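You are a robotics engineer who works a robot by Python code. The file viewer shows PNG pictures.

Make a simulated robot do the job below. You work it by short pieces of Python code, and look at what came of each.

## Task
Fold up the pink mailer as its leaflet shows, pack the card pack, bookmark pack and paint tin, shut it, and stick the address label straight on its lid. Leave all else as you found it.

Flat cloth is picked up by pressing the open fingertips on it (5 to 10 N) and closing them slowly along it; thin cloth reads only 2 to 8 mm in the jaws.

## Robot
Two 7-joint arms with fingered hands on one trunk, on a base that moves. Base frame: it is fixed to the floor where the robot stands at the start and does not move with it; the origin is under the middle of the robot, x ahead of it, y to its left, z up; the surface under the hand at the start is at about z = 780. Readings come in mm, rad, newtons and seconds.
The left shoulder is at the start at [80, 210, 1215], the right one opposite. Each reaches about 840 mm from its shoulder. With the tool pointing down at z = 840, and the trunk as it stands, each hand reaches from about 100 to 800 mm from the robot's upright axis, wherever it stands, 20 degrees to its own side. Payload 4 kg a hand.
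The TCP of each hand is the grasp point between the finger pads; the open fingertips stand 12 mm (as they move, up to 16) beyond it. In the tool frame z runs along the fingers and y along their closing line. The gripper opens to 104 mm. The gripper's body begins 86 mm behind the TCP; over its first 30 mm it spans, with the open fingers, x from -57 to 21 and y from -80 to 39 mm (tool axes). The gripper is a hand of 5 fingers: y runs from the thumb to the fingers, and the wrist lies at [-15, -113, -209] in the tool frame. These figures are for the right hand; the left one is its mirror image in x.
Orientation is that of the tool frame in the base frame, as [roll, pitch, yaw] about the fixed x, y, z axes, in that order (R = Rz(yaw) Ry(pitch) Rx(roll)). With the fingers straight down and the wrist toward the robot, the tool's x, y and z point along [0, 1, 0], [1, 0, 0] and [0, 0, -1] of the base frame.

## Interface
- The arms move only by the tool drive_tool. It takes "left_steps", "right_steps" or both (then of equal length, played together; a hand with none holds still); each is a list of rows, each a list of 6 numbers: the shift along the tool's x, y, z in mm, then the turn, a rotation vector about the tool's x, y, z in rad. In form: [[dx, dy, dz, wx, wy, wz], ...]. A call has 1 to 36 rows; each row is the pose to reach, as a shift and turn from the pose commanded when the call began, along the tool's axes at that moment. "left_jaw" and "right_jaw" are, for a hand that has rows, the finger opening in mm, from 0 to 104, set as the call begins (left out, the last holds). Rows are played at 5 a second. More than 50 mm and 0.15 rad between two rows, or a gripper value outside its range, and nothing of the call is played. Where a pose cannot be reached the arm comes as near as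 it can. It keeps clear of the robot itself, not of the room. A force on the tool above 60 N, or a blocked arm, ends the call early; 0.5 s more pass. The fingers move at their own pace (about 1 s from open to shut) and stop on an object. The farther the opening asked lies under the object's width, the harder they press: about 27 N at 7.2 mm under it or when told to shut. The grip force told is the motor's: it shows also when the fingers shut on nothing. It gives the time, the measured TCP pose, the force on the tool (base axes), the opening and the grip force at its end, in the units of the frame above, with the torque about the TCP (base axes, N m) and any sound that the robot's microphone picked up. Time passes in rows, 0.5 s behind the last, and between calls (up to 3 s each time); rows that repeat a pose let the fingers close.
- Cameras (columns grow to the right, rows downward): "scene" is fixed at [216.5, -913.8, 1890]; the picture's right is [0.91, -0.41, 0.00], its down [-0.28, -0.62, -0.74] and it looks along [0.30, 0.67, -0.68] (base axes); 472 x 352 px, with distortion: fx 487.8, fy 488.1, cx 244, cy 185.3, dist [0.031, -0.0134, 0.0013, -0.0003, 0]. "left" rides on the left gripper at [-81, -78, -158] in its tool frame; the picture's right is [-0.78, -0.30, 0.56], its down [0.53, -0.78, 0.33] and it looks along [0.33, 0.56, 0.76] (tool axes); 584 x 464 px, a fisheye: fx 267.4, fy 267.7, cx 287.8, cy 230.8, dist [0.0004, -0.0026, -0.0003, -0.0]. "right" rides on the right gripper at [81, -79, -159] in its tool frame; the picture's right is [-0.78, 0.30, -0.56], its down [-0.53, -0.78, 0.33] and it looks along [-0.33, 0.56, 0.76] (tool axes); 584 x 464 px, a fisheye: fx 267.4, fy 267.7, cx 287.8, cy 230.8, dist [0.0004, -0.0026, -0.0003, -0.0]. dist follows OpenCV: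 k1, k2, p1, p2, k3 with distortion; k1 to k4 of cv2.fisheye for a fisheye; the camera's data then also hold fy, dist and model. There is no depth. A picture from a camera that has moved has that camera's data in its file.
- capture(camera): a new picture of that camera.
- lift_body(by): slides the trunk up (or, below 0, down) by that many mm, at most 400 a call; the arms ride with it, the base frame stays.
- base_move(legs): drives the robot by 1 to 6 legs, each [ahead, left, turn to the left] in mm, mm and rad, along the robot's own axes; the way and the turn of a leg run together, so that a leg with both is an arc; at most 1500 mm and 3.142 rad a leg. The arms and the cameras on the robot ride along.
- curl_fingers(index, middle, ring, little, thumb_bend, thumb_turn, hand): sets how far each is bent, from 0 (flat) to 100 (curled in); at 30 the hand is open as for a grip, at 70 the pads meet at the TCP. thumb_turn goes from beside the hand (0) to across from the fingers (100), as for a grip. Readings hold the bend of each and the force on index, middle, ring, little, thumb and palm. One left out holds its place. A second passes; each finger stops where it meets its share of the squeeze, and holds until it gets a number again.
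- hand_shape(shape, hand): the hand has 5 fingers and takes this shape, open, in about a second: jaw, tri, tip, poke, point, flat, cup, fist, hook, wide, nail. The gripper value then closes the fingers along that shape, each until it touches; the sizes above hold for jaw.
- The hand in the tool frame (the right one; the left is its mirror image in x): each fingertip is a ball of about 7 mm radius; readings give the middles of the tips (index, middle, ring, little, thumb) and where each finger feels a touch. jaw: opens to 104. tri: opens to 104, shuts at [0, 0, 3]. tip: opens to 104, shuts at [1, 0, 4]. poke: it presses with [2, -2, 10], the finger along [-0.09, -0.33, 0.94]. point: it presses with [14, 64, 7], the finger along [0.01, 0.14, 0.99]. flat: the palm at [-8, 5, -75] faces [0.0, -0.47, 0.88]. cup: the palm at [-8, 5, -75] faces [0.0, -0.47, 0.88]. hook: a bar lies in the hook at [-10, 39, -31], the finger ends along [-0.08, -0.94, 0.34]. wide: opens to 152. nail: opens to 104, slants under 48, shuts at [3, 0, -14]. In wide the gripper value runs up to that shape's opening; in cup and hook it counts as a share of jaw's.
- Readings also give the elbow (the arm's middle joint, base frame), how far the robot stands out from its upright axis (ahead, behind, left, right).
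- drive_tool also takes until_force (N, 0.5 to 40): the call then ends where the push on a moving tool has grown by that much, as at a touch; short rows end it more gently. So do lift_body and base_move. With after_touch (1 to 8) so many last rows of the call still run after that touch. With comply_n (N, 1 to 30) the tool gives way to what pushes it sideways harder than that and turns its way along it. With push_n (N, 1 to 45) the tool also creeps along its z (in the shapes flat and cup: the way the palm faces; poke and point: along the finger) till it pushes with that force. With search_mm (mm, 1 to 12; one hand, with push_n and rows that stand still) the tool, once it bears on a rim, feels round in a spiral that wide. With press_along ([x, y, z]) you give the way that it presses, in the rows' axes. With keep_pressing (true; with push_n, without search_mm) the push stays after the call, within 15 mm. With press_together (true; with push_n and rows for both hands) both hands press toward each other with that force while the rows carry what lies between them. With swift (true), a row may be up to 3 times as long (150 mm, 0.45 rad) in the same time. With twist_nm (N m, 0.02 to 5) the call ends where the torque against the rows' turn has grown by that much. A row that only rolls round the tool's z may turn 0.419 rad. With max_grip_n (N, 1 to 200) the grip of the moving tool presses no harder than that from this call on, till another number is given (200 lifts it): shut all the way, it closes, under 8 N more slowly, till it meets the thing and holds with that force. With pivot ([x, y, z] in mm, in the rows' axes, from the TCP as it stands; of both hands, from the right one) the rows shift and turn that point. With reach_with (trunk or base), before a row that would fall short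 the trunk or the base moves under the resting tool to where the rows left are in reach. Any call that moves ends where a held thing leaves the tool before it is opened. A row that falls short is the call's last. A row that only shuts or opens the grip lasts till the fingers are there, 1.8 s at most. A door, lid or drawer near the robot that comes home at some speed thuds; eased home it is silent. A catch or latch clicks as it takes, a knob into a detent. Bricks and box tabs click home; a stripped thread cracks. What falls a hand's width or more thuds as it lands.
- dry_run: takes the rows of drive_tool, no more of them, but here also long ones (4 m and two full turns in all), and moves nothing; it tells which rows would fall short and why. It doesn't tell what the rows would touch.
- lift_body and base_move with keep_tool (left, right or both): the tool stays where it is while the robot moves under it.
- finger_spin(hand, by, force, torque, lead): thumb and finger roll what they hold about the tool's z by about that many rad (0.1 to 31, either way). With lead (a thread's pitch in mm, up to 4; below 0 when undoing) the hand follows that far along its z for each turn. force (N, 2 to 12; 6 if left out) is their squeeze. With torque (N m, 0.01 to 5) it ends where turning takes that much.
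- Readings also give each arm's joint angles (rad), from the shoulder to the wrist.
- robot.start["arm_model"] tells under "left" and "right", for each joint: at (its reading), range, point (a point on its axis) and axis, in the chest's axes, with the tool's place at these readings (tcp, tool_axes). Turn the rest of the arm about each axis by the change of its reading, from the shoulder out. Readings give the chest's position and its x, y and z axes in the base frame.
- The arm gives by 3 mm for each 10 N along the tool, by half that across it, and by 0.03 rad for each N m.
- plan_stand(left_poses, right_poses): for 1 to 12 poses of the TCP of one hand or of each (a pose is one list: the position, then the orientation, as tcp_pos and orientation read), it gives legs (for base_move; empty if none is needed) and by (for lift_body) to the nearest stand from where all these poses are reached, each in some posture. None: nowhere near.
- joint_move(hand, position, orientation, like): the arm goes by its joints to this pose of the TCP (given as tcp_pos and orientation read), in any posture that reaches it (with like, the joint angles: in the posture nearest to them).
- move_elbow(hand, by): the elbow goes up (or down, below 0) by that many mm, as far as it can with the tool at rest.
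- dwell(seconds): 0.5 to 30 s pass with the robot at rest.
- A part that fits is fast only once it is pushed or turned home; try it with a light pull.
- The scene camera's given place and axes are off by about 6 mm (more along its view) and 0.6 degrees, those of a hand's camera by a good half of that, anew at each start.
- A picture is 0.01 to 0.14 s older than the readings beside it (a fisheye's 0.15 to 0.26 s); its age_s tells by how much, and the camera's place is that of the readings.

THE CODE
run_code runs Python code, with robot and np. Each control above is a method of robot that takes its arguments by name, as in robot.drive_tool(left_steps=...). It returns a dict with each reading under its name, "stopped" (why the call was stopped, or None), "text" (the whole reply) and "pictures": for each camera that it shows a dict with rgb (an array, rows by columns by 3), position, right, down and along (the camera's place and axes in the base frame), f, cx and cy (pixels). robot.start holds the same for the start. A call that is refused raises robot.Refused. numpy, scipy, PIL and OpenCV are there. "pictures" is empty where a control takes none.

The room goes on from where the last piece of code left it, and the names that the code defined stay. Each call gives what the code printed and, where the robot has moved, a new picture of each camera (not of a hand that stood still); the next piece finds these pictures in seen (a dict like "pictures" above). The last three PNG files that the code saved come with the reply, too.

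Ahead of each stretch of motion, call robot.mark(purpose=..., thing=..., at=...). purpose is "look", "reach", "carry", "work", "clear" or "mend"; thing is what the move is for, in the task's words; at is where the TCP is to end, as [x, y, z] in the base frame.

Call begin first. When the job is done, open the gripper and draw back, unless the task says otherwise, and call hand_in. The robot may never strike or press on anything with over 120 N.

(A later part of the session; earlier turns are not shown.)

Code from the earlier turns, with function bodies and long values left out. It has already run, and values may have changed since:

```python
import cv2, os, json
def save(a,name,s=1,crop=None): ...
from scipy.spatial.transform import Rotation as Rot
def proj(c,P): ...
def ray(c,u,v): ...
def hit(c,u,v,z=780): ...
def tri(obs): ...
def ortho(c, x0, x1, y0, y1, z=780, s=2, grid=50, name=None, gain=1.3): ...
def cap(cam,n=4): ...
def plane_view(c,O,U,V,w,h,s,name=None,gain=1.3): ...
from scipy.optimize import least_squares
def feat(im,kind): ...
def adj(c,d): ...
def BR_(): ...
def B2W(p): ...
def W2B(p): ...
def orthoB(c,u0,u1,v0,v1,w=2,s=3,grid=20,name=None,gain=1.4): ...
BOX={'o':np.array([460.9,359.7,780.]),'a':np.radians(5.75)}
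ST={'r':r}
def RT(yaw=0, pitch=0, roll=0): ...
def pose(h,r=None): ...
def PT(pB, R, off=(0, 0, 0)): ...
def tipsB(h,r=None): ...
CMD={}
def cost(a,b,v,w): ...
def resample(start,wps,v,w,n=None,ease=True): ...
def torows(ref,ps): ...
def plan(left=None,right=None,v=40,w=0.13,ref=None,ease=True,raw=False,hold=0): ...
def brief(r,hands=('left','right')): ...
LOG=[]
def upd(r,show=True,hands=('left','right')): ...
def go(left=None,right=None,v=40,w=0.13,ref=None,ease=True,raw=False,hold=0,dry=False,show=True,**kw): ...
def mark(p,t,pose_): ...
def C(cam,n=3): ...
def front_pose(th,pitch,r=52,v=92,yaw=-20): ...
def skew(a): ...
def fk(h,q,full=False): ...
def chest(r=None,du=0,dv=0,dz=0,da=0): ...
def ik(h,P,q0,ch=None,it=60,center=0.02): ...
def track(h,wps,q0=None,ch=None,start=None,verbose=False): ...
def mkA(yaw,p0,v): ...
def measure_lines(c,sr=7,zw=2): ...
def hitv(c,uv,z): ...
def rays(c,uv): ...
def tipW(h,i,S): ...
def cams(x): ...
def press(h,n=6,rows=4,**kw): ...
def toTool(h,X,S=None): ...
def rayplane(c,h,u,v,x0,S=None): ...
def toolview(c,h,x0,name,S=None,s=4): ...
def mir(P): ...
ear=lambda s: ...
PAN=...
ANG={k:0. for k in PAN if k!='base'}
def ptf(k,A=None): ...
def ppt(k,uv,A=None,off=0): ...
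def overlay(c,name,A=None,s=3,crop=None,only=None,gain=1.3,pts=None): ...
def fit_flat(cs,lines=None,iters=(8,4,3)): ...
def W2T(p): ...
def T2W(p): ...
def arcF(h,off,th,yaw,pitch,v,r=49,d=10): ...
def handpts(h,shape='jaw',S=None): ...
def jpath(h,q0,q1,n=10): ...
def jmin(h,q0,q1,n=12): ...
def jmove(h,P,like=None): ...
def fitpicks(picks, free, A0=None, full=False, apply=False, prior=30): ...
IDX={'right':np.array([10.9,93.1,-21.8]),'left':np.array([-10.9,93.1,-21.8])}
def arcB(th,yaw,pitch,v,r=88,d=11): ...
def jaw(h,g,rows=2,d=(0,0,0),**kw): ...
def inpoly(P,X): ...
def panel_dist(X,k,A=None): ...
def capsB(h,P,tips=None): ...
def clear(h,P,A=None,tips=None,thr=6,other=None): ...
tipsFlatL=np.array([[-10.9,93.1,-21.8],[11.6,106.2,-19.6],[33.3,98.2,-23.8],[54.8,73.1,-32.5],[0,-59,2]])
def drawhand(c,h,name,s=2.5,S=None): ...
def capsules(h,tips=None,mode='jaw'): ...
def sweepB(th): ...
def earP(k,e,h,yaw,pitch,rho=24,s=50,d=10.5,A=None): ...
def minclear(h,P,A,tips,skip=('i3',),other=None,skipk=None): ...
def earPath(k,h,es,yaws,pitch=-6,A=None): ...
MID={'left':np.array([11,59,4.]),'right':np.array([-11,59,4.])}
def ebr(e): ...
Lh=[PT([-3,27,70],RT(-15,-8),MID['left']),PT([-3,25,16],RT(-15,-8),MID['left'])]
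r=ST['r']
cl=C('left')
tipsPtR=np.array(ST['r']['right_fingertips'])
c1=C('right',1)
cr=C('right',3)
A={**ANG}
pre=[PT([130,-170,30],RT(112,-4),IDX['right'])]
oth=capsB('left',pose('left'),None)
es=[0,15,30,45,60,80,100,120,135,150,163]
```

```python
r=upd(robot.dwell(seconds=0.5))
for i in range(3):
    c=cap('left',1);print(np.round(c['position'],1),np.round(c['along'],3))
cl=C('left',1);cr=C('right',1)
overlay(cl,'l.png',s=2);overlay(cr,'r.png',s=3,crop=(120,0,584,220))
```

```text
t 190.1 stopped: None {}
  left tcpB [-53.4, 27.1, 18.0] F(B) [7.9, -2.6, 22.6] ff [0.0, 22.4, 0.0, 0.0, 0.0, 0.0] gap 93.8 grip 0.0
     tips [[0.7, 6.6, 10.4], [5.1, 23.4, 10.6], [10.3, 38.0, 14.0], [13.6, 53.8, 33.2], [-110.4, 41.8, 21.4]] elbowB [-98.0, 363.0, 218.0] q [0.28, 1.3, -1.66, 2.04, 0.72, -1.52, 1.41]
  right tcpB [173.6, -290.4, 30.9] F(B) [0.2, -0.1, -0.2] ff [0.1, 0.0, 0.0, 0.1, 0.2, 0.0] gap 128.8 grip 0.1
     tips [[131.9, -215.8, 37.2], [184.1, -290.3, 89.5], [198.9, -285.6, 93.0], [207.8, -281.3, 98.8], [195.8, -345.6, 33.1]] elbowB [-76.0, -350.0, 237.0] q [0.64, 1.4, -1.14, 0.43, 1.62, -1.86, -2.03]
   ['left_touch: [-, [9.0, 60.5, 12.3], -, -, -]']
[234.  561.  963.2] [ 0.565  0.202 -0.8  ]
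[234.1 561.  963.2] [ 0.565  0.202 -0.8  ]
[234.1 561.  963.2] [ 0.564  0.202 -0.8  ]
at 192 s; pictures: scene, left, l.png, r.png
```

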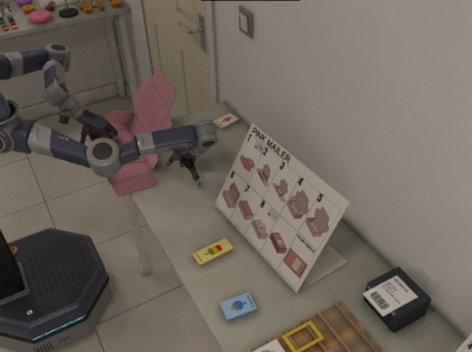

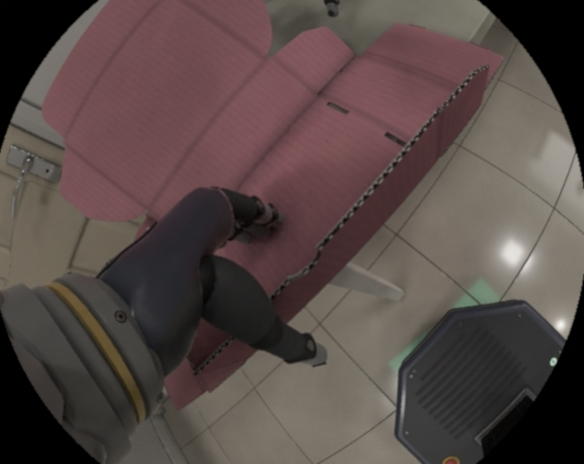

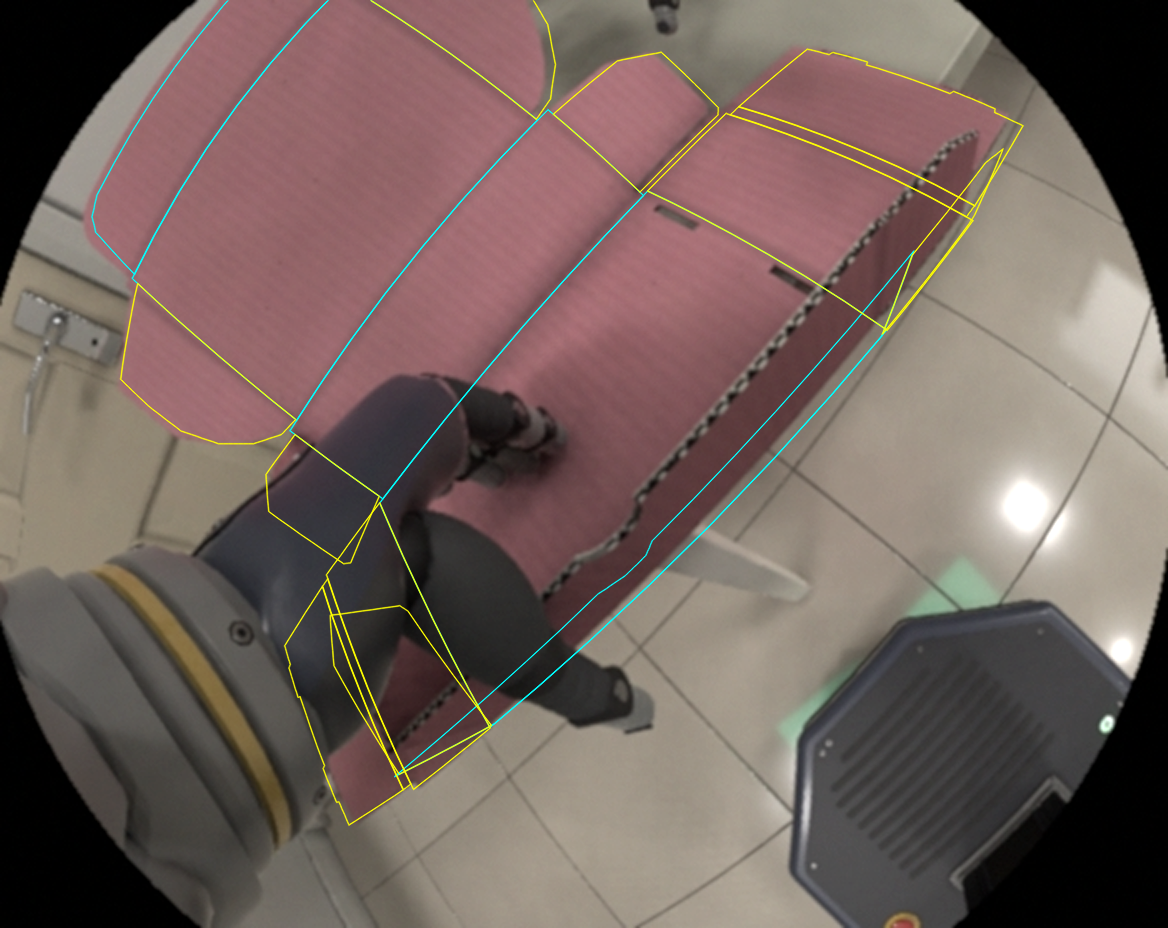

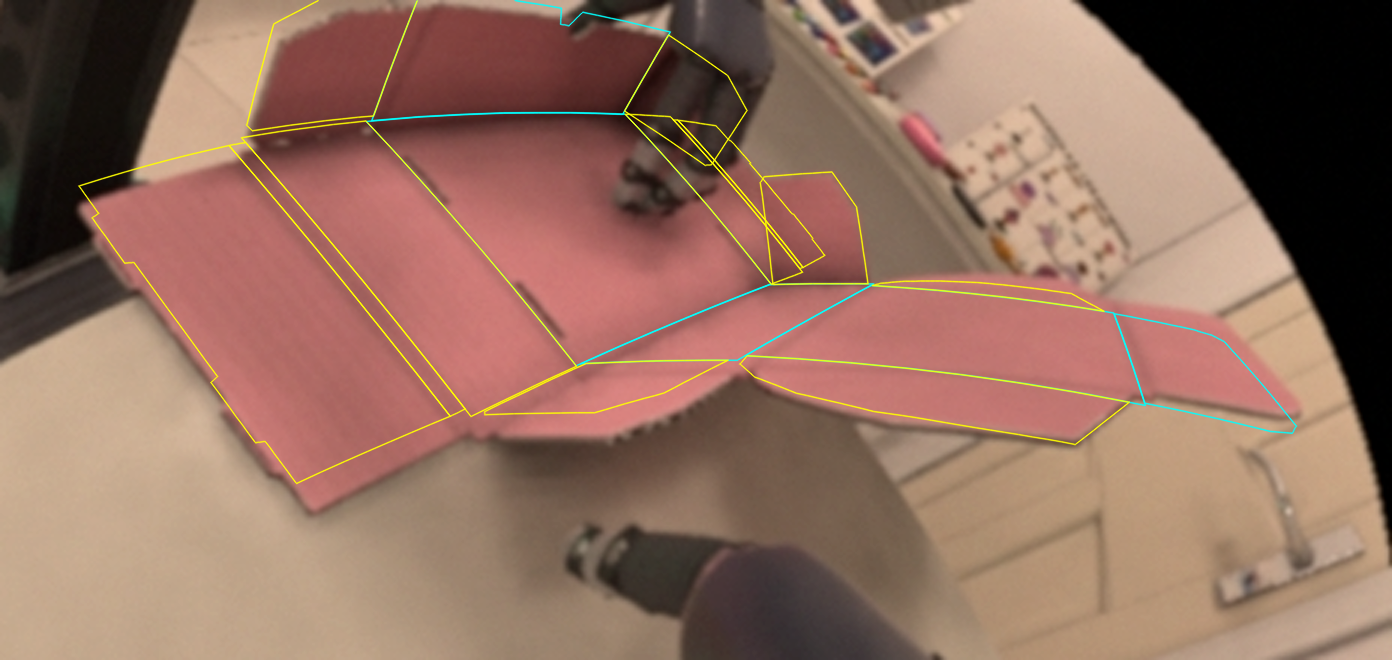

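```python
ims=[]
for i in range(4):
    r=robot.dwell(seconds=0.5);upd(r,False)
    print(r['clock'],np.round(tipsB('left')[1],1),np.round(np.array(r['left_contact_force'])@BR_(),1),r['left_finger forces'],r['left_bend'],np.round(W2B(pose('right')[0]),1),r.get('trunk travel'))
    ims.append(cap('right',1)['rgb'][20:190,130:564])
save(np.vstack(ims),'seq.png',2)
print(r['text'])
```

```text
194.8 [ 5.  22.3 10.5] [ 6.3 -1.3 22.1] [0.0, 22.3, 0.0, 0.0, 0.0, 0.1] [31.0, 30.0, 30.0, 31.0, 35.0, 97.0] [ 173.4 -290.3   31. ] None
196.0 [ 5.  22.3 10.5] [ 6.  -2.3 21.7] [0.0, 22.3, 0.1, 0.1, 0.0, 0.0] [31.0, 30.0, 30.0, 31.0, 35.0, 97.0] [ 173.4 -290.3   31.1] None
197.1 [ 4.9 22.4 10.5] [ 5.  -2.6 21.9] [0.0, 22.3, 0.0, 0.0, 0.0, 0.1] [31.0, 30.0, 30.0, 31.0, 35.0, 97.0] [ 173.4 -290.3   31.1] None
198.3 [ 5.  22.3 10.8] [ 5.4 -2.9 22.5] [0.1, 22.4, 0.0, 0.0, 0.0, 0.1] [31.0, 30.0, 30.0, 31.0, 35.0, 97.0] [ 173.4 -290.3   30.9] None
clock: 198.3
left_tcp_pos: [317.5, 623.7, 799.8]
left_orientation: [-3.068, 0.0, 1.323]
left_contact_force: [5.4, -2.9, 22.5]
left_mean force: [4.55, -1.77, 23.55]
left_torque: [-0.15, -1.45, -0.08]
left_finger_gap: 95.6
left_grasp_force: 0.2
left_shape: jaw
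left_bend: [31.0, 30.0, 30.0, 31.0, 35.0, 97.0]
left_finger forces: [0.1, 22.4, 0.0, 0.0, 0.0, 0.1]
left_fingertips: [[-6.1, 57.9, 3.3], [10.1, 58.7, 4.2], [26.7, 59.0, -0.4], [42.9, 56.7, -19.5], [-0.2, -59.5, 1.0]]
left_touch: [-, [9.6, 61.3, 12.0], -, -, -]
left_joint angles: [0.279, 1.295, -1.662, 2.04, 0.717, -1.525, 1.415]
left_elbow: [272.8, 957.1, 996.4]
right_tcp_pos: [547.0, 307.8, 811.4]
right_orientation: [-3.075, 0.001, -2.757]
right_contact_force: [0.4, 0.4, -0.2]
right_mean force: [0.15, -0.1, -0.11]
right_torque: [-0.05, 0.01, -0.04]
right_finger_gap: 129.3
right_grasp_force: 0.0
right_shape: fingers
right_bend: [10.0, 100.0, 100.0, 100.0, 34.0, 97.0]
right_finger forces: [0.1, 0.1, 0.0, 0.0, 0.1, 0.0]
right_fingertips: [[10.6, 84.2, -11.5], [-9.8, -7.6, -58.2], [-25.3, -9.0, -61.6], [-35.2, -8.6, -67.4], [-0.3, -59.5, 1.8]]
right_joint angles: [0.637, 1.4, -1.143, 0.422, 1.625, -1.862, -2.03]
right_elbow: [297.2, 250.8, 1019.2]
trunk travel left (down, up): [-455.0, 385.0]
robot x, y, heading: [-52.4, 613.5, 0.099]
stands out: [649.0, 270.0, 364.0, 511.0]
chest position: [-45.5, 615.5, 1076.6]
chest axes: [[0.9948, 0.102, -0.0019], [-0.102, 0.9948, 0.0011], [0.002, -0.0009, 1.0]]
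at 199 s; pictures: scene, seq.png
```

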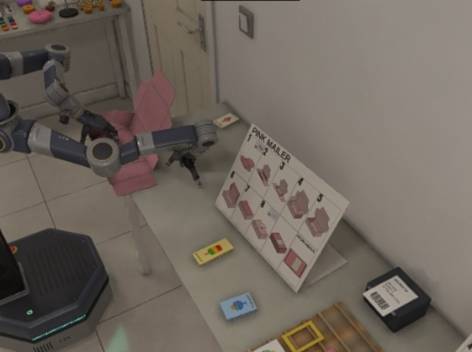

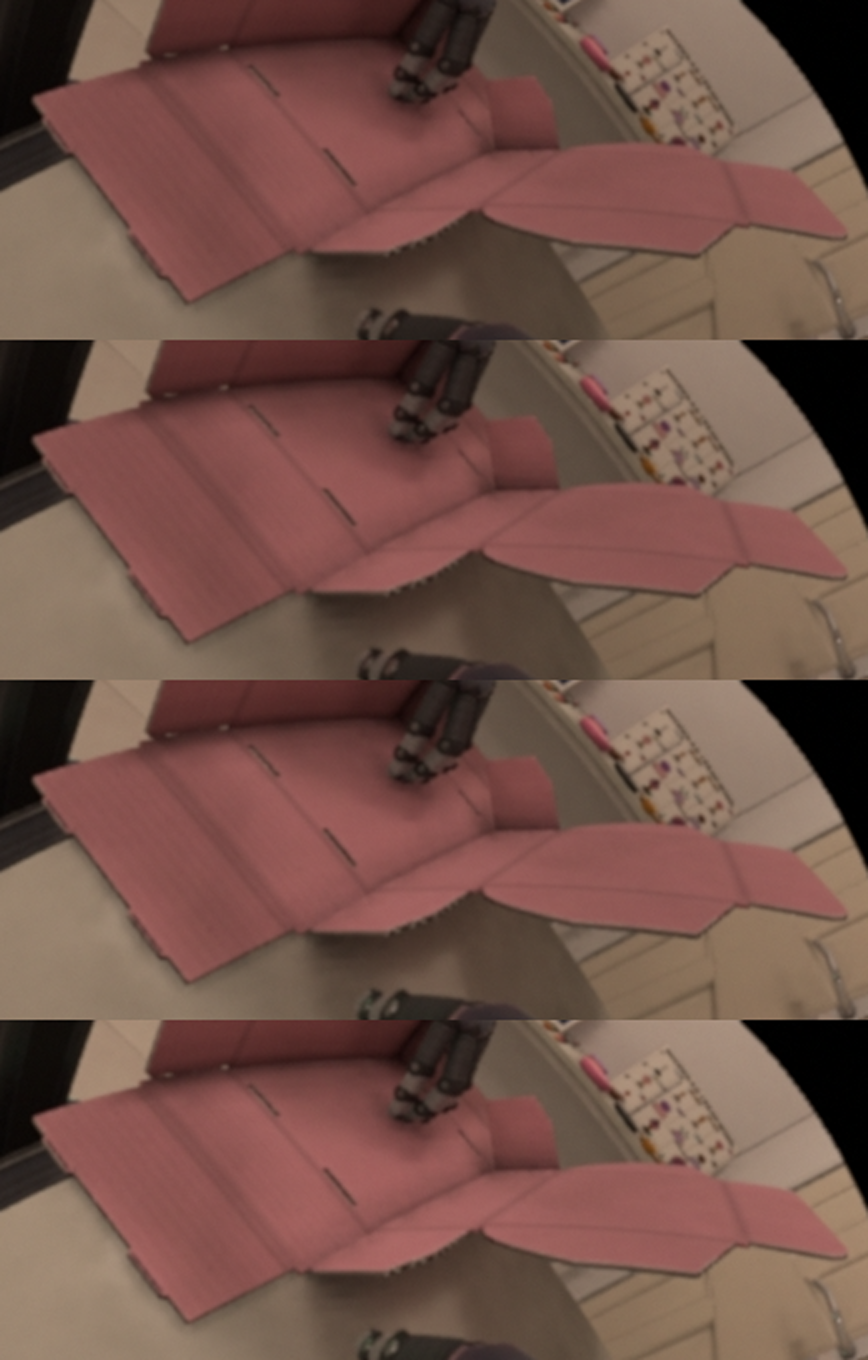

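```python
from scipy.ndimage import map_coordinates, gaussian_filter
def pinkness(c):
    a=gaussian_filter(c['rgb'].astype(float),(0.6,0.6,0));return (a[...,0]-a[...,1])/(a.sum(-1)+10),a.max(-1)
def silfit(cs,free,A0=None,full=False,apply=False,rng=(14,8,4,3),thr=None,prior=40,only=None,pose_prior=50):
    A0={**ANG,**(A0 or {})};nf=6 if full else 3;x=np.zeros(nf+len(free));K=only or list(PAN)
    def unpack(x):
        A=dict(A0);A.update({k:A0[k]+x[nf+i] for i,k in enumerate(free)})
        rv=np.radians([x[4],x[5],x[2]]) if full else np.radians([0,0,x[2]]);t=np.array([x[0],x[1],x[3] if full else 0])
        return A,Rot.from_rotvec(rv).as_matrix(),t
    samp={}
    for k in K:
        P=np.array(PAN[k][2],float);P=np.vstack([P,P[:1]]);U=[];D=[]
        for i in range(len(P)-1):
            L=np.linalg.norm(P[i+1]-P[i]);n=int(L/6)
            for j in range(n): U.append(P[i]+(P[i+1]-P[i])*(j+.5)/n);D.append((P[i+1]-P[i])/L)
        samp[k]=(np.array(U),np.array(D))
    PK=[pinkness(c) for c in cs]
    for rg in rng:
        A,R,t=unpack(x);obs=[]
        for c,(pk,V) in zip(cs,PK):
            H,W=pk.shape;M=np.zeros((H*2,W*2),np.uint8)
            for k in PAN:
                P=np.array(PAN[k][2],float);P=np.vstack([P,P[:1]]);Q=np.concatenate([np.linspace(P[i],P[i+1],8) for i in range(len(P)-1)])
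                for off in (0,-3): cv2.fillPoly(M,[np.round((proj(c,B2W(ppt(k,Q,A,off)@R.T+t))+.5)*2-.5).astype(np.int32)],1)
            for k in K:
                U,D=samp[k];p={o:proj(c,B2W(ppt(k,U,A,o)@R.T+t)) for o in (0,-3)};q=proj(c,B2W(ppt(k,U+D,A,0)@R.T+t))
                n=(q-p[0])[:,::-1]*[1,-1];n/=np.linalg.norm(n,axis=1,keepdims=True)+1e-9
                for i in range(len(U)):
                    if not(rg<p[0][i,0]<W-rg-1 and rg<p[0][i,1]<H-rg-1): continue
                    for sg in(1,-1):
                        nn=n[i]*sg;o=0 if (p[0][i]-p[-3][i])@nn>0 else -3;pp=p[o][i]
                        m=map_coordinates(M,(((pp+np.outer([1.5,3,5],nn))+.5)*2-.5).T[::-1],order=0,mode='nearest')
                        if m.any(): continue
                        s=np.arange(-rg,rg+.1,.5);XY=(pp+np.outer(s,nn)).T[::-1];g=map_coordinates(pk,XY,order=1,mode='nearest');v=map_coordinates(V,XY,order=1,mode='nearest')
                        if g[:3].mean()<.12 or g[-3:].mean()>g[:3].mean()-.06 or v[-3:].mean()<75: continue
                        th=(g[:3].mean()+g[-3:].mean())/2;j=np.where((g[:-1]>=th)&(g[1:]<th))[0]
                        if len(j)!=1: continue
                        j=j[0];sj=s[j]+.5*(g[j]-th)/(g[j]-g[j+1]);obs.append((id(c),k,o,U[i],pp+nn*sj,nn))
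        G={}
        for ic,k,o,u,pp,nn in obs: G.setdefault((ic,k,o),[]).append(np.r_[u,pp,nn])
        G={k:np.array(v) for k,v in G.items()};cid={id(c):c for c in cs}
        def res(x):
            A,R,t=unpack(x)
            return np.concatenate([((proj(cid[ic],B2W(ppt(k,g[:,:2],A,o)@R.T+t))-g[:,2:4])*g[:,4:6]).sum(1) for (ic,k,o),g in G.items()]+[x[nf:]/prior,x[:nf]/pose_prior])
        s_=least_squares(res,x,loss='soft_l1',f_scale=1.0);x=s_.x
    A,R,t=unpack(x);cnt={}
    for (ic,k,o),g in G.items(): cnt[k]=cnt.get(k,0)+len(g)
    print('pose',np.round(x[:nf],1),{k:round(float(A[k]),1) for k in free},'rms',round(float(np.sqrt(np.median(s_.fun**2))),2),cnt)
    if apply:
        if not full: BOX['o']=B2W(t);BOX['a']+=np.radians(x[2])
        ANG.update(A)
    return A,R,t
cl=C('left',2);cr=C('right',2)
_=silfit([cl,cr],['F','B','L'],{'F':88},apply=True)
overlay(cl,'l.png',s=2);overlay(cr,'r.png',s=3,crop=(120,0,584,220))
```

```text
pose [ 5.6 -1.5  1.1] {'F': 86.3, 'B': 61.9, 'L': -5.5} rms 0.26 {'F': 34, 'T': 42, 'eBL': 23, 'fL': 36, 'sL': 11, 'iL': 14, 'eFR': 31, 'eBR': 8, 'sR': 13, 'iR': 41, 'L': 6, 'fR': 16, 'rR': 2}
at 202 s; pictures: l.png, r.png
```

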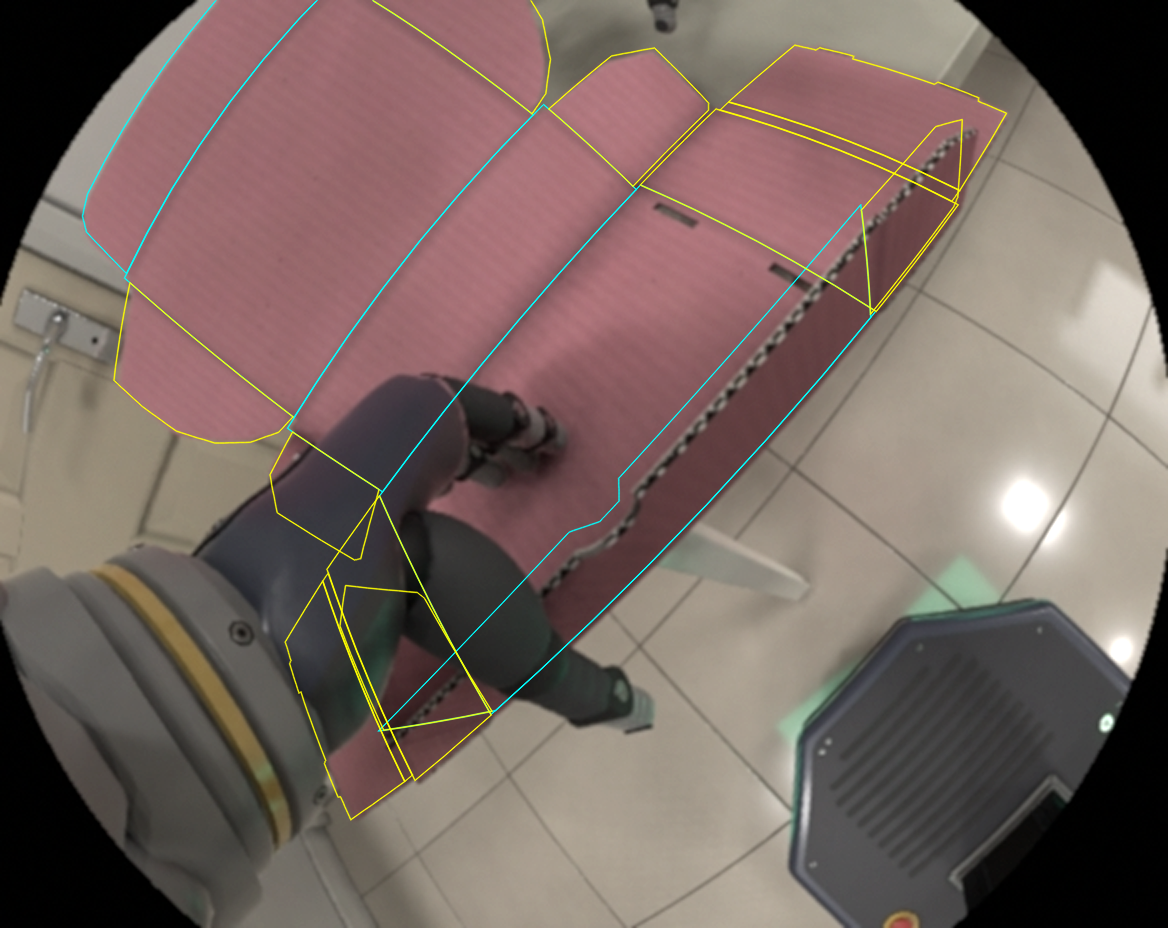

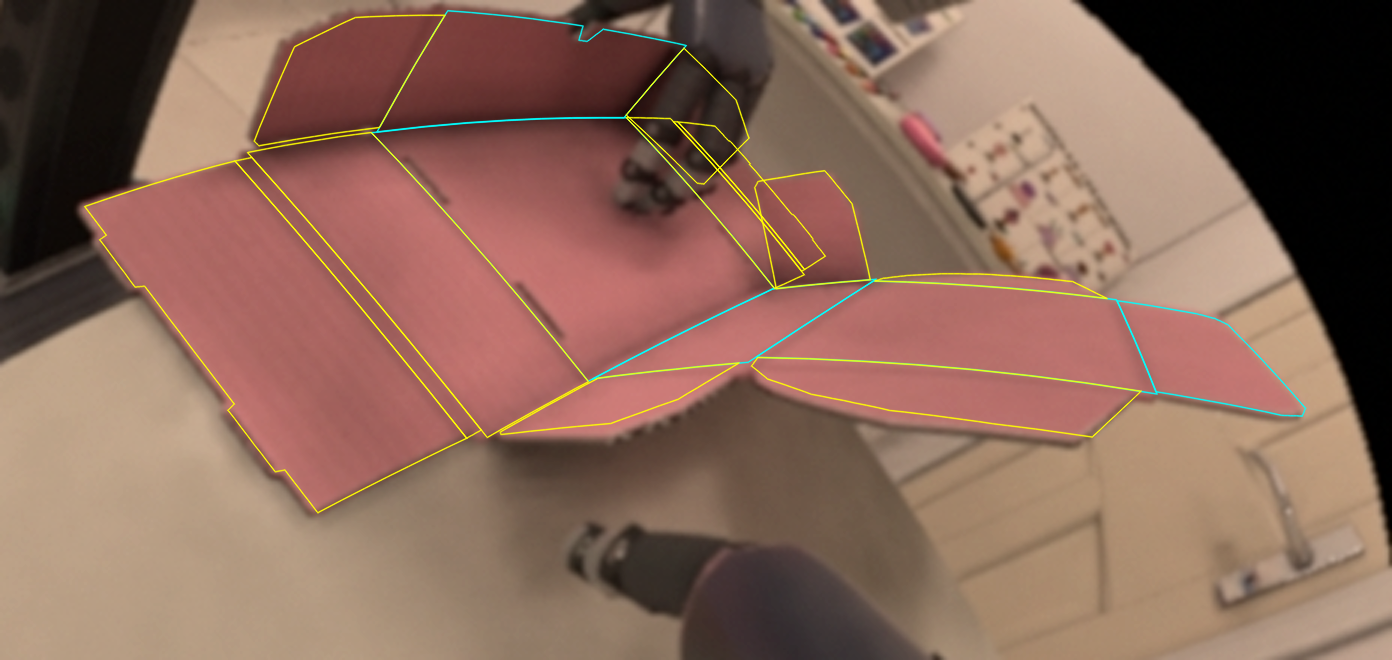

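```python
ANG['F']=84;ANG['B']=60
IDX['right']=np.array([10.5,84,-11.5])
pre=[PT([130,-170,31],RT(112,-4),IDX['right'])]
es=[0,15,30,45,60,80]
mark('work','mailer back-right ear',ebr(163))
r=go(right=pre+[ebr(e) for e in es],v=14,w=.08)
print(tipsB('left')[1],r['left_contact_force'],r['left_finger forces'])
cl=C('left',1);cr=C('right',1)
A,_,_=silfit([cl,cr],['B','L','eBR'],{'B':84,'eBR':78})
overlay(cl,'l.png',A,s=2);overlay(cr,'r.png',A,s=2)
```

```text
t 206.2 stopped: None {}
  right tcpB [27.3, -219.0, 34.5] F(B) [-0.2, -0.6, -0.3] ff [0.8, 0.0, 0.1, 0.0, 0.0, 0.0] gap 128.8 grip 0.2
     tips [[25.8, -132.6, 37.0], [36.9, -221.6, 93.2], [52.1, -224.7, 96.7], [62.0, -225.0, 102.4], [19.6, -277.9, 39.2]] elbowB [-232.0, -410.0, 149.0] q [1.19, 1.06, -1.21, 1.62, 1.53, -1.64, -1.02]
   ['left_touch: [-, [8.4, 61.4, 10.4], -, -, -]', 'right_touch: [[17.8, 90.5, -10.0], -, -, -, -]', "right joints allow a turn about the tool's z of: [2.094, -2.269]"]
[-0.63490217 24.31285333 10.48273462] [5.1, 0.3, 23.1] [0.1, 22.6, 0.0, 0.1, 0.0, 0.0]
pose [ 0.1 -1.2 -0.2] {'B': 88.1, 'L': -7.0, 'eBR': 85.8} rms 0.59 {'F': 54, 'fL': 32, 'sL': 11, 'iL': 9, 'eFR': 30, 'eBR': 4, 'fR': 19, 'sR': 16, 'iR': 32, 'L': 3, 'T': 5, 'eBL': 10, 'rR': 2}
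at 207 s; pictures: scene, right, l.png, r.png
```

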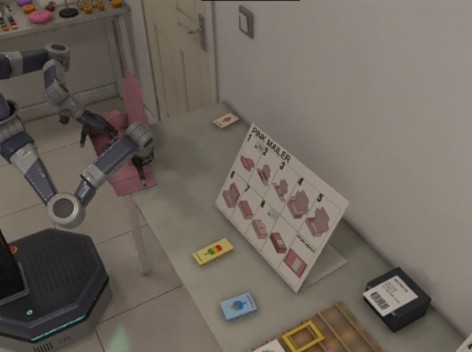

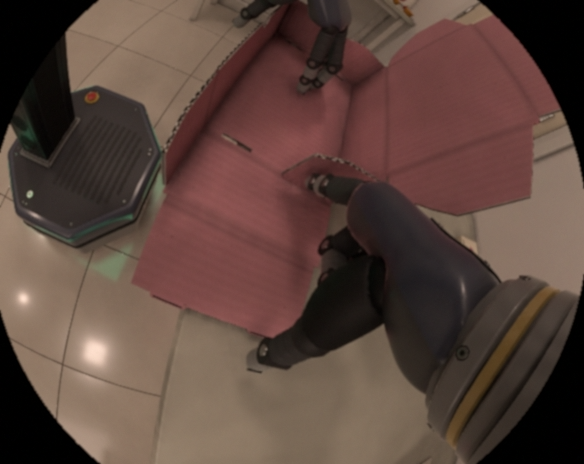

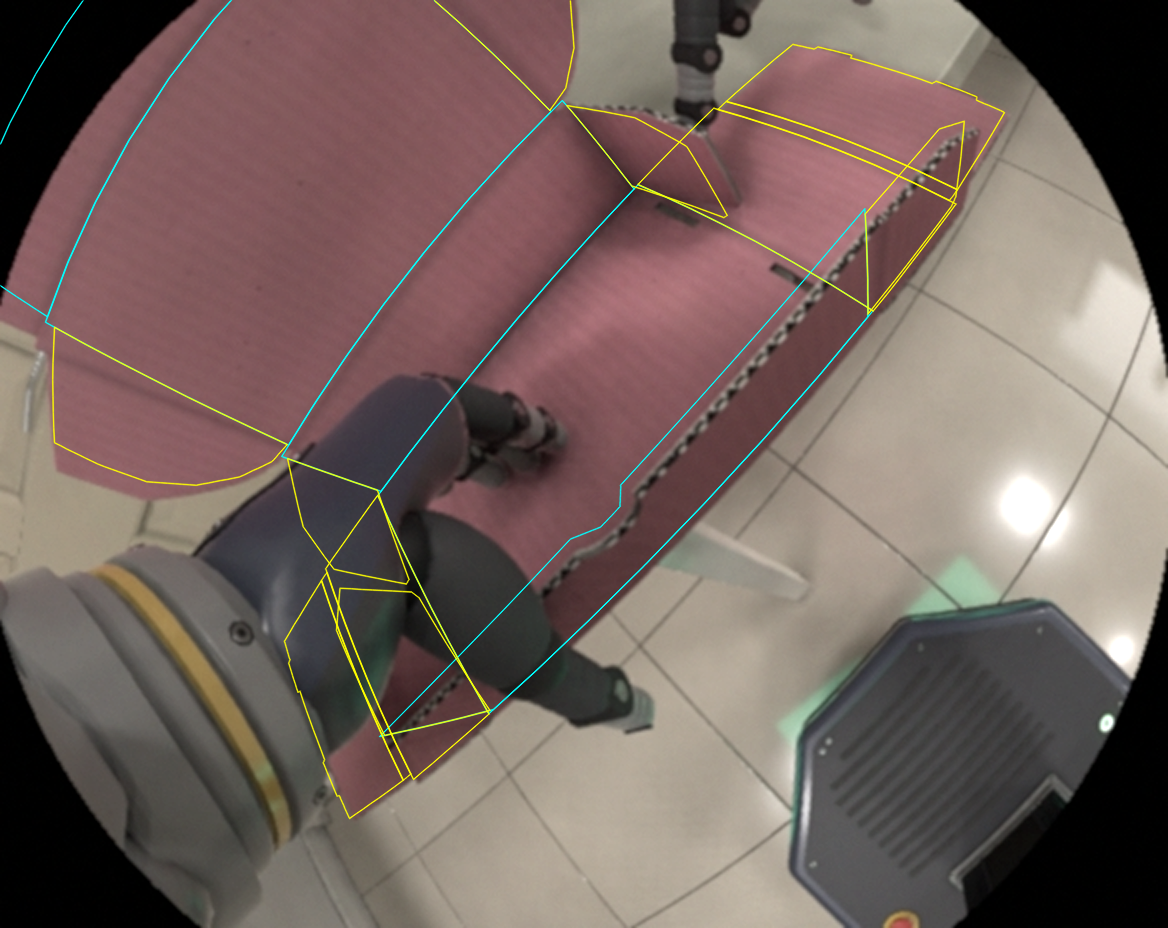

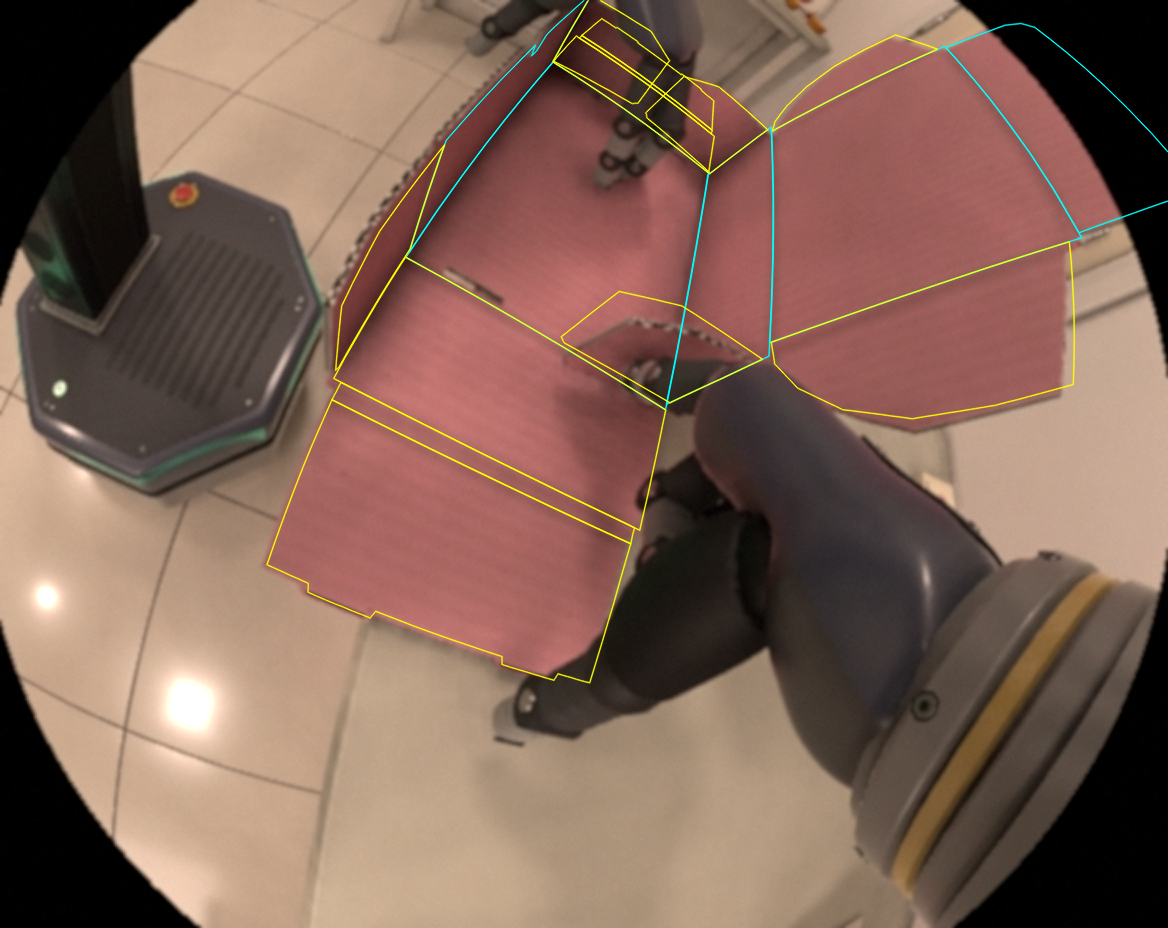

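```python
def ebr2(e): return earP('eBR',e,'right',np.interp(e,[0,30,60,100,135],[112,100,90,75,58]),-6,rho=np.interp(e,[30,90],[42,22]),s=52,d=11,A={'B':np.interp(e,[70,130],[86,80])})
r=go(right=[ebr2(e) for e in (100,120,135,150,158)],ref={'right':CMD['right']},v=14,w=.08)
cl=C('left',1);cr=C('right',1)
A,_,_=silfit([cl,cr],['B','L'],{'B':80,'L':-5,'eBR':158})
overlay(cl,'l.png',A,s=2)
# next path
A2={**A,'eBR':110,'F':82}
ret=[PT([38,-84,45],RT(58,-6),IDX['right']),PT([20,-100,88],RT(60,-6),IDX['right']),PT([-40,-195,80],RT(65,-6),IDX['right']),PT([-80,-203,38],RT(65,-6),IDX['right']),PT([-104,-190,30],RT(65,-6),IDX['right'])]
oth=capsB('left',pose('left'),None)
es=[-14,0,20,40,60,80,100,120,140,158]
pf=earPath('eFR','right',es,([20,100,160],[65,78,88]),A={'F':83})
for P in resample(pose('right'),ret+pf[:1],20,.15): print(W2B(P[0]+P[1]@IDX['right']).round(),clear('right',P,A2,tipsPtR,thr=8,other=oth))
for e,P in zip(es,pf): print(e,W2B(P[0]+P[1]@IDX['right']).round(),clear('right',P,{**A2,'eBR':88,'eFR':max(e,0),'F':83},tipsPtR,thr=8,other=oth))
go(right=ret+pf,dry=True,v=45,w=.145)
```

```text
t 211.5 stopped: None {}
  right tcpB [13.3, -146.0, 28.5] F(B) [-0.7, -1.7, -0.3] ff [0.3, 0.0, 0.0, 0.0, 0.0, 0.1] gap 142.9 grip 0.1
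     tips [[58.4, -57.7, 42.4], [20.9, -152.6, 87.2], [33.5, -161.7, 90.6], [42.4, -166.1, 96.4], [-17.8, -196.5, 32.7]] elbowB [-242.0, -393.0, 118.0] q [1.18, 0.94, -1.29, 1.9, 1.23, -1.48, -0.39]
   ['left_touch: [-, [9.0, 61.2, 11.9], -, -, -]', 'right_touch: [[4.8, 104.1, -25.7], -, -, -, -]', "right joints allow a turn about the tool's z of: [1.396, -2.967]"]
pose [-0.4 -2.1 -0.1] {'B': 64.9, 'L': -8.7} rms 0.4 {'F': 24, 'eBL': 18, 'fL': 27, 'sL': 11, 'iL': 12, 'eFR': 23, 'sR': 21, 'iR': 37, 'L': 1, 'T': 1, 'fR': 16, 'rR': 1}
[ 45. -75.  37.] {'eBR:i1': -8, 'eBR:i2': -9, 'eBR:i3': 5}
[ 36. -85.  49.] {'eBR:i2': -9, 'eBR:i3': -7}
[ 29. -92.  66.] {'eBR:i2': 5, 'eBR:i3': -5}
[ 22. -98.  82.] {}
[  13. -110.   87.] {}
[   3. -126.   86.] {}
[  -7. -142.   84.] {}
[ -17. -158.   83.] {}
[ -27. -174.   82.] {}
[ -37. -191.   80.] {}
[ -49. -197.   70.] {}
[ -62. -199.   57.] {}
[ -75. -202.   43.] {}
[ -90. -198.   35.] {}
[-104. -188.   30.] {}
[-102. -170.   28.] {}
[-101. -160.   27.] {}
-14 [-101. -160.   27.] {}
0 [ -89. -164.   29.] {'eFR:i2': 1, 'eFR:i3': 1}
20 [ -70. -165.   31.] {'eFR:i2': 3, 'eFR:i3': 2}
40 [ -53. -159.   33.] {'eFR:i2': 5, 'eFR:i3': 2}
60 [ -39. -148.   35.] {'eFR:i2': 6, 'eFR:i3': 2}
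80 [ -29. -132.   36.] {'eFR:i2': 7, 'eFR:i3': 2}
100 [ -25. -114.   36.] {'eFR:i2': 7, 'eFR:i3': 2}
120 [-28. -96.  36.] {'eFR:i2': 6, 'eFR:i3': 2}
140 [-36. -80.  35.] {'eFR:i2': 5, 'eFR:i3': 2}
158 [-48. -68.  34.] {'eFR:i2': 4, 'eFR:i3': 2}
12 rows: every row is in reach
right fingertips at the last pose, as now bent (base frame): [[326.0, 542.0, 828.0], [350.0, 440.0, 870.0], [365.0, 439.0, 874.0], [376.0, 439.0, 879.0], [340.0, 382.0, 816.0]]
at 215 s; pictures: scene, right, l.png
```

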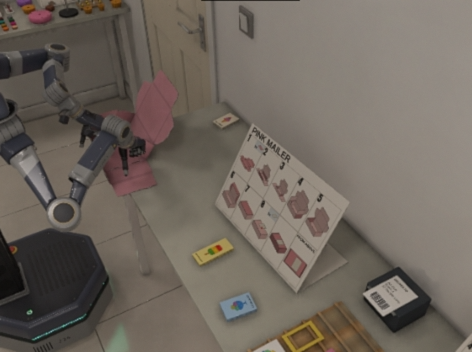

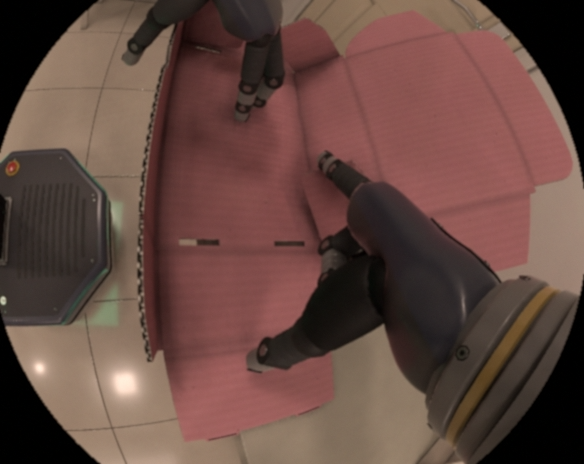

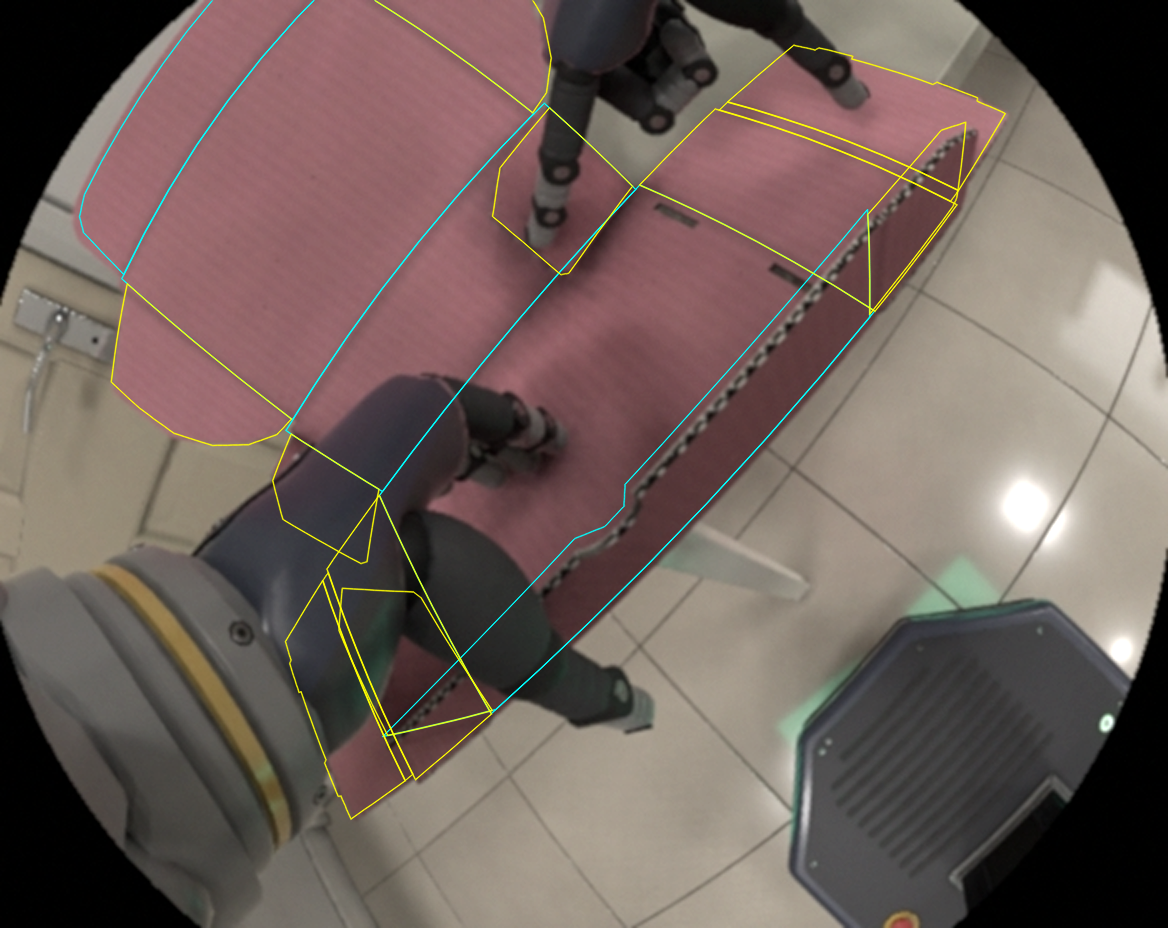

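```python
r=ST['r'];print(r['right_bend'],r['right_fingertips'])
tipsPtR=np.array(r['right_fingertips']);IDX['right']=np.array([10.6,96,-24])
I=IDX['right'];oth=capsB('left',pose('left'),None)
A2={**ANG,'B':63,'L':-8,'eBR':90,'F':83}
ret=[PT([44,-76,52],RT(58,-4),I),PT([42,-84,92],RT(60,10),I),PT([66,-94,90],RT(62,24),I)]
prs=[];Bs=[63,72,81,90]
for Bv in Bs:
    X=ppt('eBR',(74.4+63,-112.5-38),{**A2,'B':Bv},off=-1.5)
    prs.append(PT(X+np.array([7,14,3.5-(Bv-63)/27*3]),RT(62,24),I));print(Bv,X.round(),clear('right',prs[-1],{**A2,'B':Bv},tipsPtR,thr=8,other=oth))
for P in resample(pose('right'),ret+prs[:1],15,.15): print(W2B(P[0]+P[1]@I).round(),clear('right',P,A2,tipsPtR,thr=8,other=oth))
out=[PT([20,-125,88],RT(63,15),I),PT([-40,-195,80],RT(65,0),I),PT([-80,-203,38],RT(65,-6),I),PT([-104,-190,30],RT(65,-6),I)]
for P in resample(prs[-1],out,20,.15): print(W2B(P[0]+P[1]@I).round(),clear('right',P,{**A2,'B':76},tipsPtR,thr=8,other=oth))
go(right=ret+prs+out,dry=True,v=45,w=.145)
```

```text
[0.0, 100.0, 100.0, 100.0, 34.0, 97.0] [[8.5, 96.8, -23.8], [-9.8, -7.6, -58.2], [-25.3, -9.0, -61.6], [-35.2, -8.6, -67.4], [-0.3, -59.5, 1.8]]
63 [  69. -114.   76.] {'eBR:i2': 0, 'eBR:i3': 1, 'iR:t2': -1, 'iR:t3': -8, 'table:t2': 2, 'table:t3': -8}
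72 [  58. -114.   74.] {'eBR:i2': -1, 'eBR:i3': 0, 'iR:t2': -3, 'iR:t3': -7, 'table:t2': -1, 'table:t3': -8}
81 [  47. -114.   70.] {'eBR:i2': -2, 'eBR:i3': -1, 'iR:t2': -8, 'iR:t3': -8, 'table:t2': -5, 'table:t3': -8}
90 [  36. -114.   65.] {'eBR:i2': -3, 'eBR:i3': -2, 'iR:t2': -9, 'iR:t3': -6, 'table:t2': -10, 'table:t3': -8}
[ 52. -63.  46.] {'eBR:m1': 4}
[ 44. -75.  52.] {'eBR:i1': 4, 'eBR:i2': 5}
[ 43. -80.  75.] {}
[ 45. -85.  92.] {}
[ 54. -88.  91.] {}
[ 62. -92.  91.] {'iR:t3': -1, 'table:t3': 2}
[ 71. -97.  84.] {'eBR:i2': 2, 'eBR:i3': 4, 'iR:t2': 4, 'iR:t3': -8, 'table:t2': 7, 'table:t3': -8}
[  76. -100.   79.] {'eBR:i2': 0, 'eBR:i3': 1, 'iR:t2': -1, 'iR:t3': -8, 'table:t2': 2, 'table:t3': -8}
[  39. -104.   70.] {'eBR:i2': -4, 'eBR:i3': -6, 'iR:t2': -6, 'iR:t3': -8, 'table:t2': -3, 'table:t3': -8}
[  31. -113.   78.] {'eBR:i3': 0, 'iR:t3': -7, 'table:t3': -4}
[  22. -122.   86.] {}
[  12. -135.   87.] {}
[   0. -148.   86.] {}
[ -12. -162.   84.] {}
[ -23. -175.   82.] {}
[ -35. -189.   81.] {}
[ -49. -197.   71.] {}
[ -64. -200.   55.] {}
[ -79. -203.   39.] {}
[ -96. -195.   33.] {}
[-104. -190.   30.] {}
12 rows: right hand would fall short: row 12 (row 12: joint 1, 6 at its end (1 is at the shoulder); short by 10.0 mm and 0.0 rad; another posture of the arm reaches the last pose; with reach_with the robot looks for a place from which the rows are in reach)
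right fingertips at the last pose, as now bent (base frame): [[278.0, 405.0, 812.0], [258.0, 304.0, 855.0], [271.0, 297.0, 860.0], [282.0, 293.0, 865.0], [226.0, 255.0, 801.0]]
at 217 s; pictures: scene, right
```

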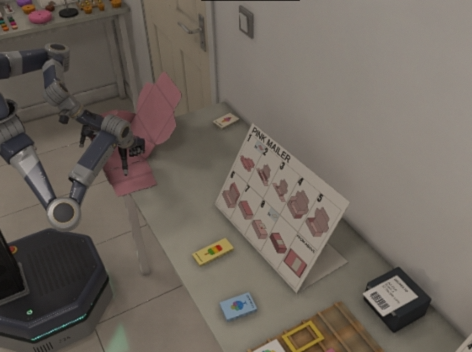

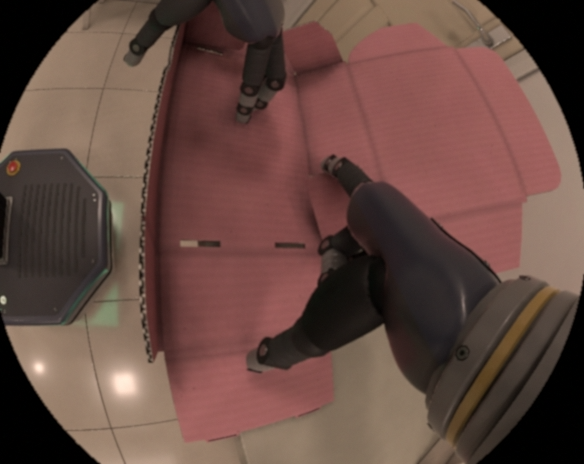

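```python
print(np.round(tipsFlatL,1).tolist())
cl=C('left',1);cr=C('right',1)
A,_,_=silfit([cl,cr],['B','L'],{'B':56,'L':-5,'eBR':158})
A,_,_=silfit([cl,cr],['B','L'],A)
overlay(cl,'l.png',A,s=2)
r=upd(robot.dwell(seconds=0.5))
print(r['right_bend'],r['right_fingertips'])
for l in LOG:
    if l.get('left_shape') in ('flat','fingers') and l['left_bend'][5]<80: print(l['left_bend'],l['left_fingertips']);break
```

```text
[[-10.9, 93.1, -21.8], [11.6, 106.2, -19.6], [33.3, 98.2, -23.8], [54.8, 73.1, -32.5], [0.0, -59.0, 2.0]]
pose [-0.4 -1.7 -0. ] {'B': 53.6, 'L': -4.1} rms 0.4 {'F': 25, 'T': 50, 'eBL': 20, 'fL': 45, 'sL': 11, 'rL': 1, 'iL': 10, 'eFR': 24, 'sR': 15, 'iR': 32, 'B': 1, 'L': 3, 'fR': 8, 'rR': 1}
pose [-0.4 -1.7 -0. ] {'B': 53.6, 'L': -4.1} rms 0.4 {'F': 25, 'T': 50, 'eBL': 20, 'fL': 45, 'sL': 11, 'rL': 1, 'iL': 10, 'eFR': 24, 'sR': 15, 'iR': 32, 'B': 1, 'L': 3, 'fR': 8, 'rR': 1}
t 221.7 stopped: None {}
  left tcpB [-61.3, 29.5, 18.8] F(B) [5.2, -1.9, 22.3] ff [0.0, 22.0, 0.1, 0.0, 0.0, 0.0] gap 95.6 grip 0.1
     tips [[-7.7, 7.9, 11.0], [-2.6, 23.2, 10.1], [2.6, 39.0, 14.7], [6.3, 54.8, 33.9], [-118.5, 45.6, 22.4]] elbowB [-95.0, 367.0, 215.0] q [0.28, 1.29, -1.67, 2.04, 0.71, -1.52, 1.41]
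  right tcpB [12.8, -143.1, 29.5] F(B) [-0.7, 3.4, 3.1] ff [4.7, 0.0, 0.0, 0.0, 0.1, 0.1] gap 144.2 grip 2.1
     tips [[54.0, -52.4, 46.9], [20.0, -150.2, 88.1], [32.7, -159.2, 91.6], [41.6, -163.6, 97.4], [-17.9, -194.0, 33.1]] elbowB [-240.0, -394.0, 118.0] q [1.18, 0.94, -1.29, 1.91, 1.24, -1.48, -0.4]
   ['left_touch: [-, [9.2, 62.4, 11.6], -, -, -]', 'right_touch: [[7.8, 90.5, -29.7], -, -, -, -]']
[0.0, 100.0, 100.0, 100.0, 34.0, 97.0] [[12.2, 96.9, -26.3], [-9.8, -7.6, -58.2], [-25.3, -9.0, -61.6], [-35.2, -8.6, -67.4], [-0.3, -59.5, 1.8]]
at 222 s; pictures: scene, l.png
```

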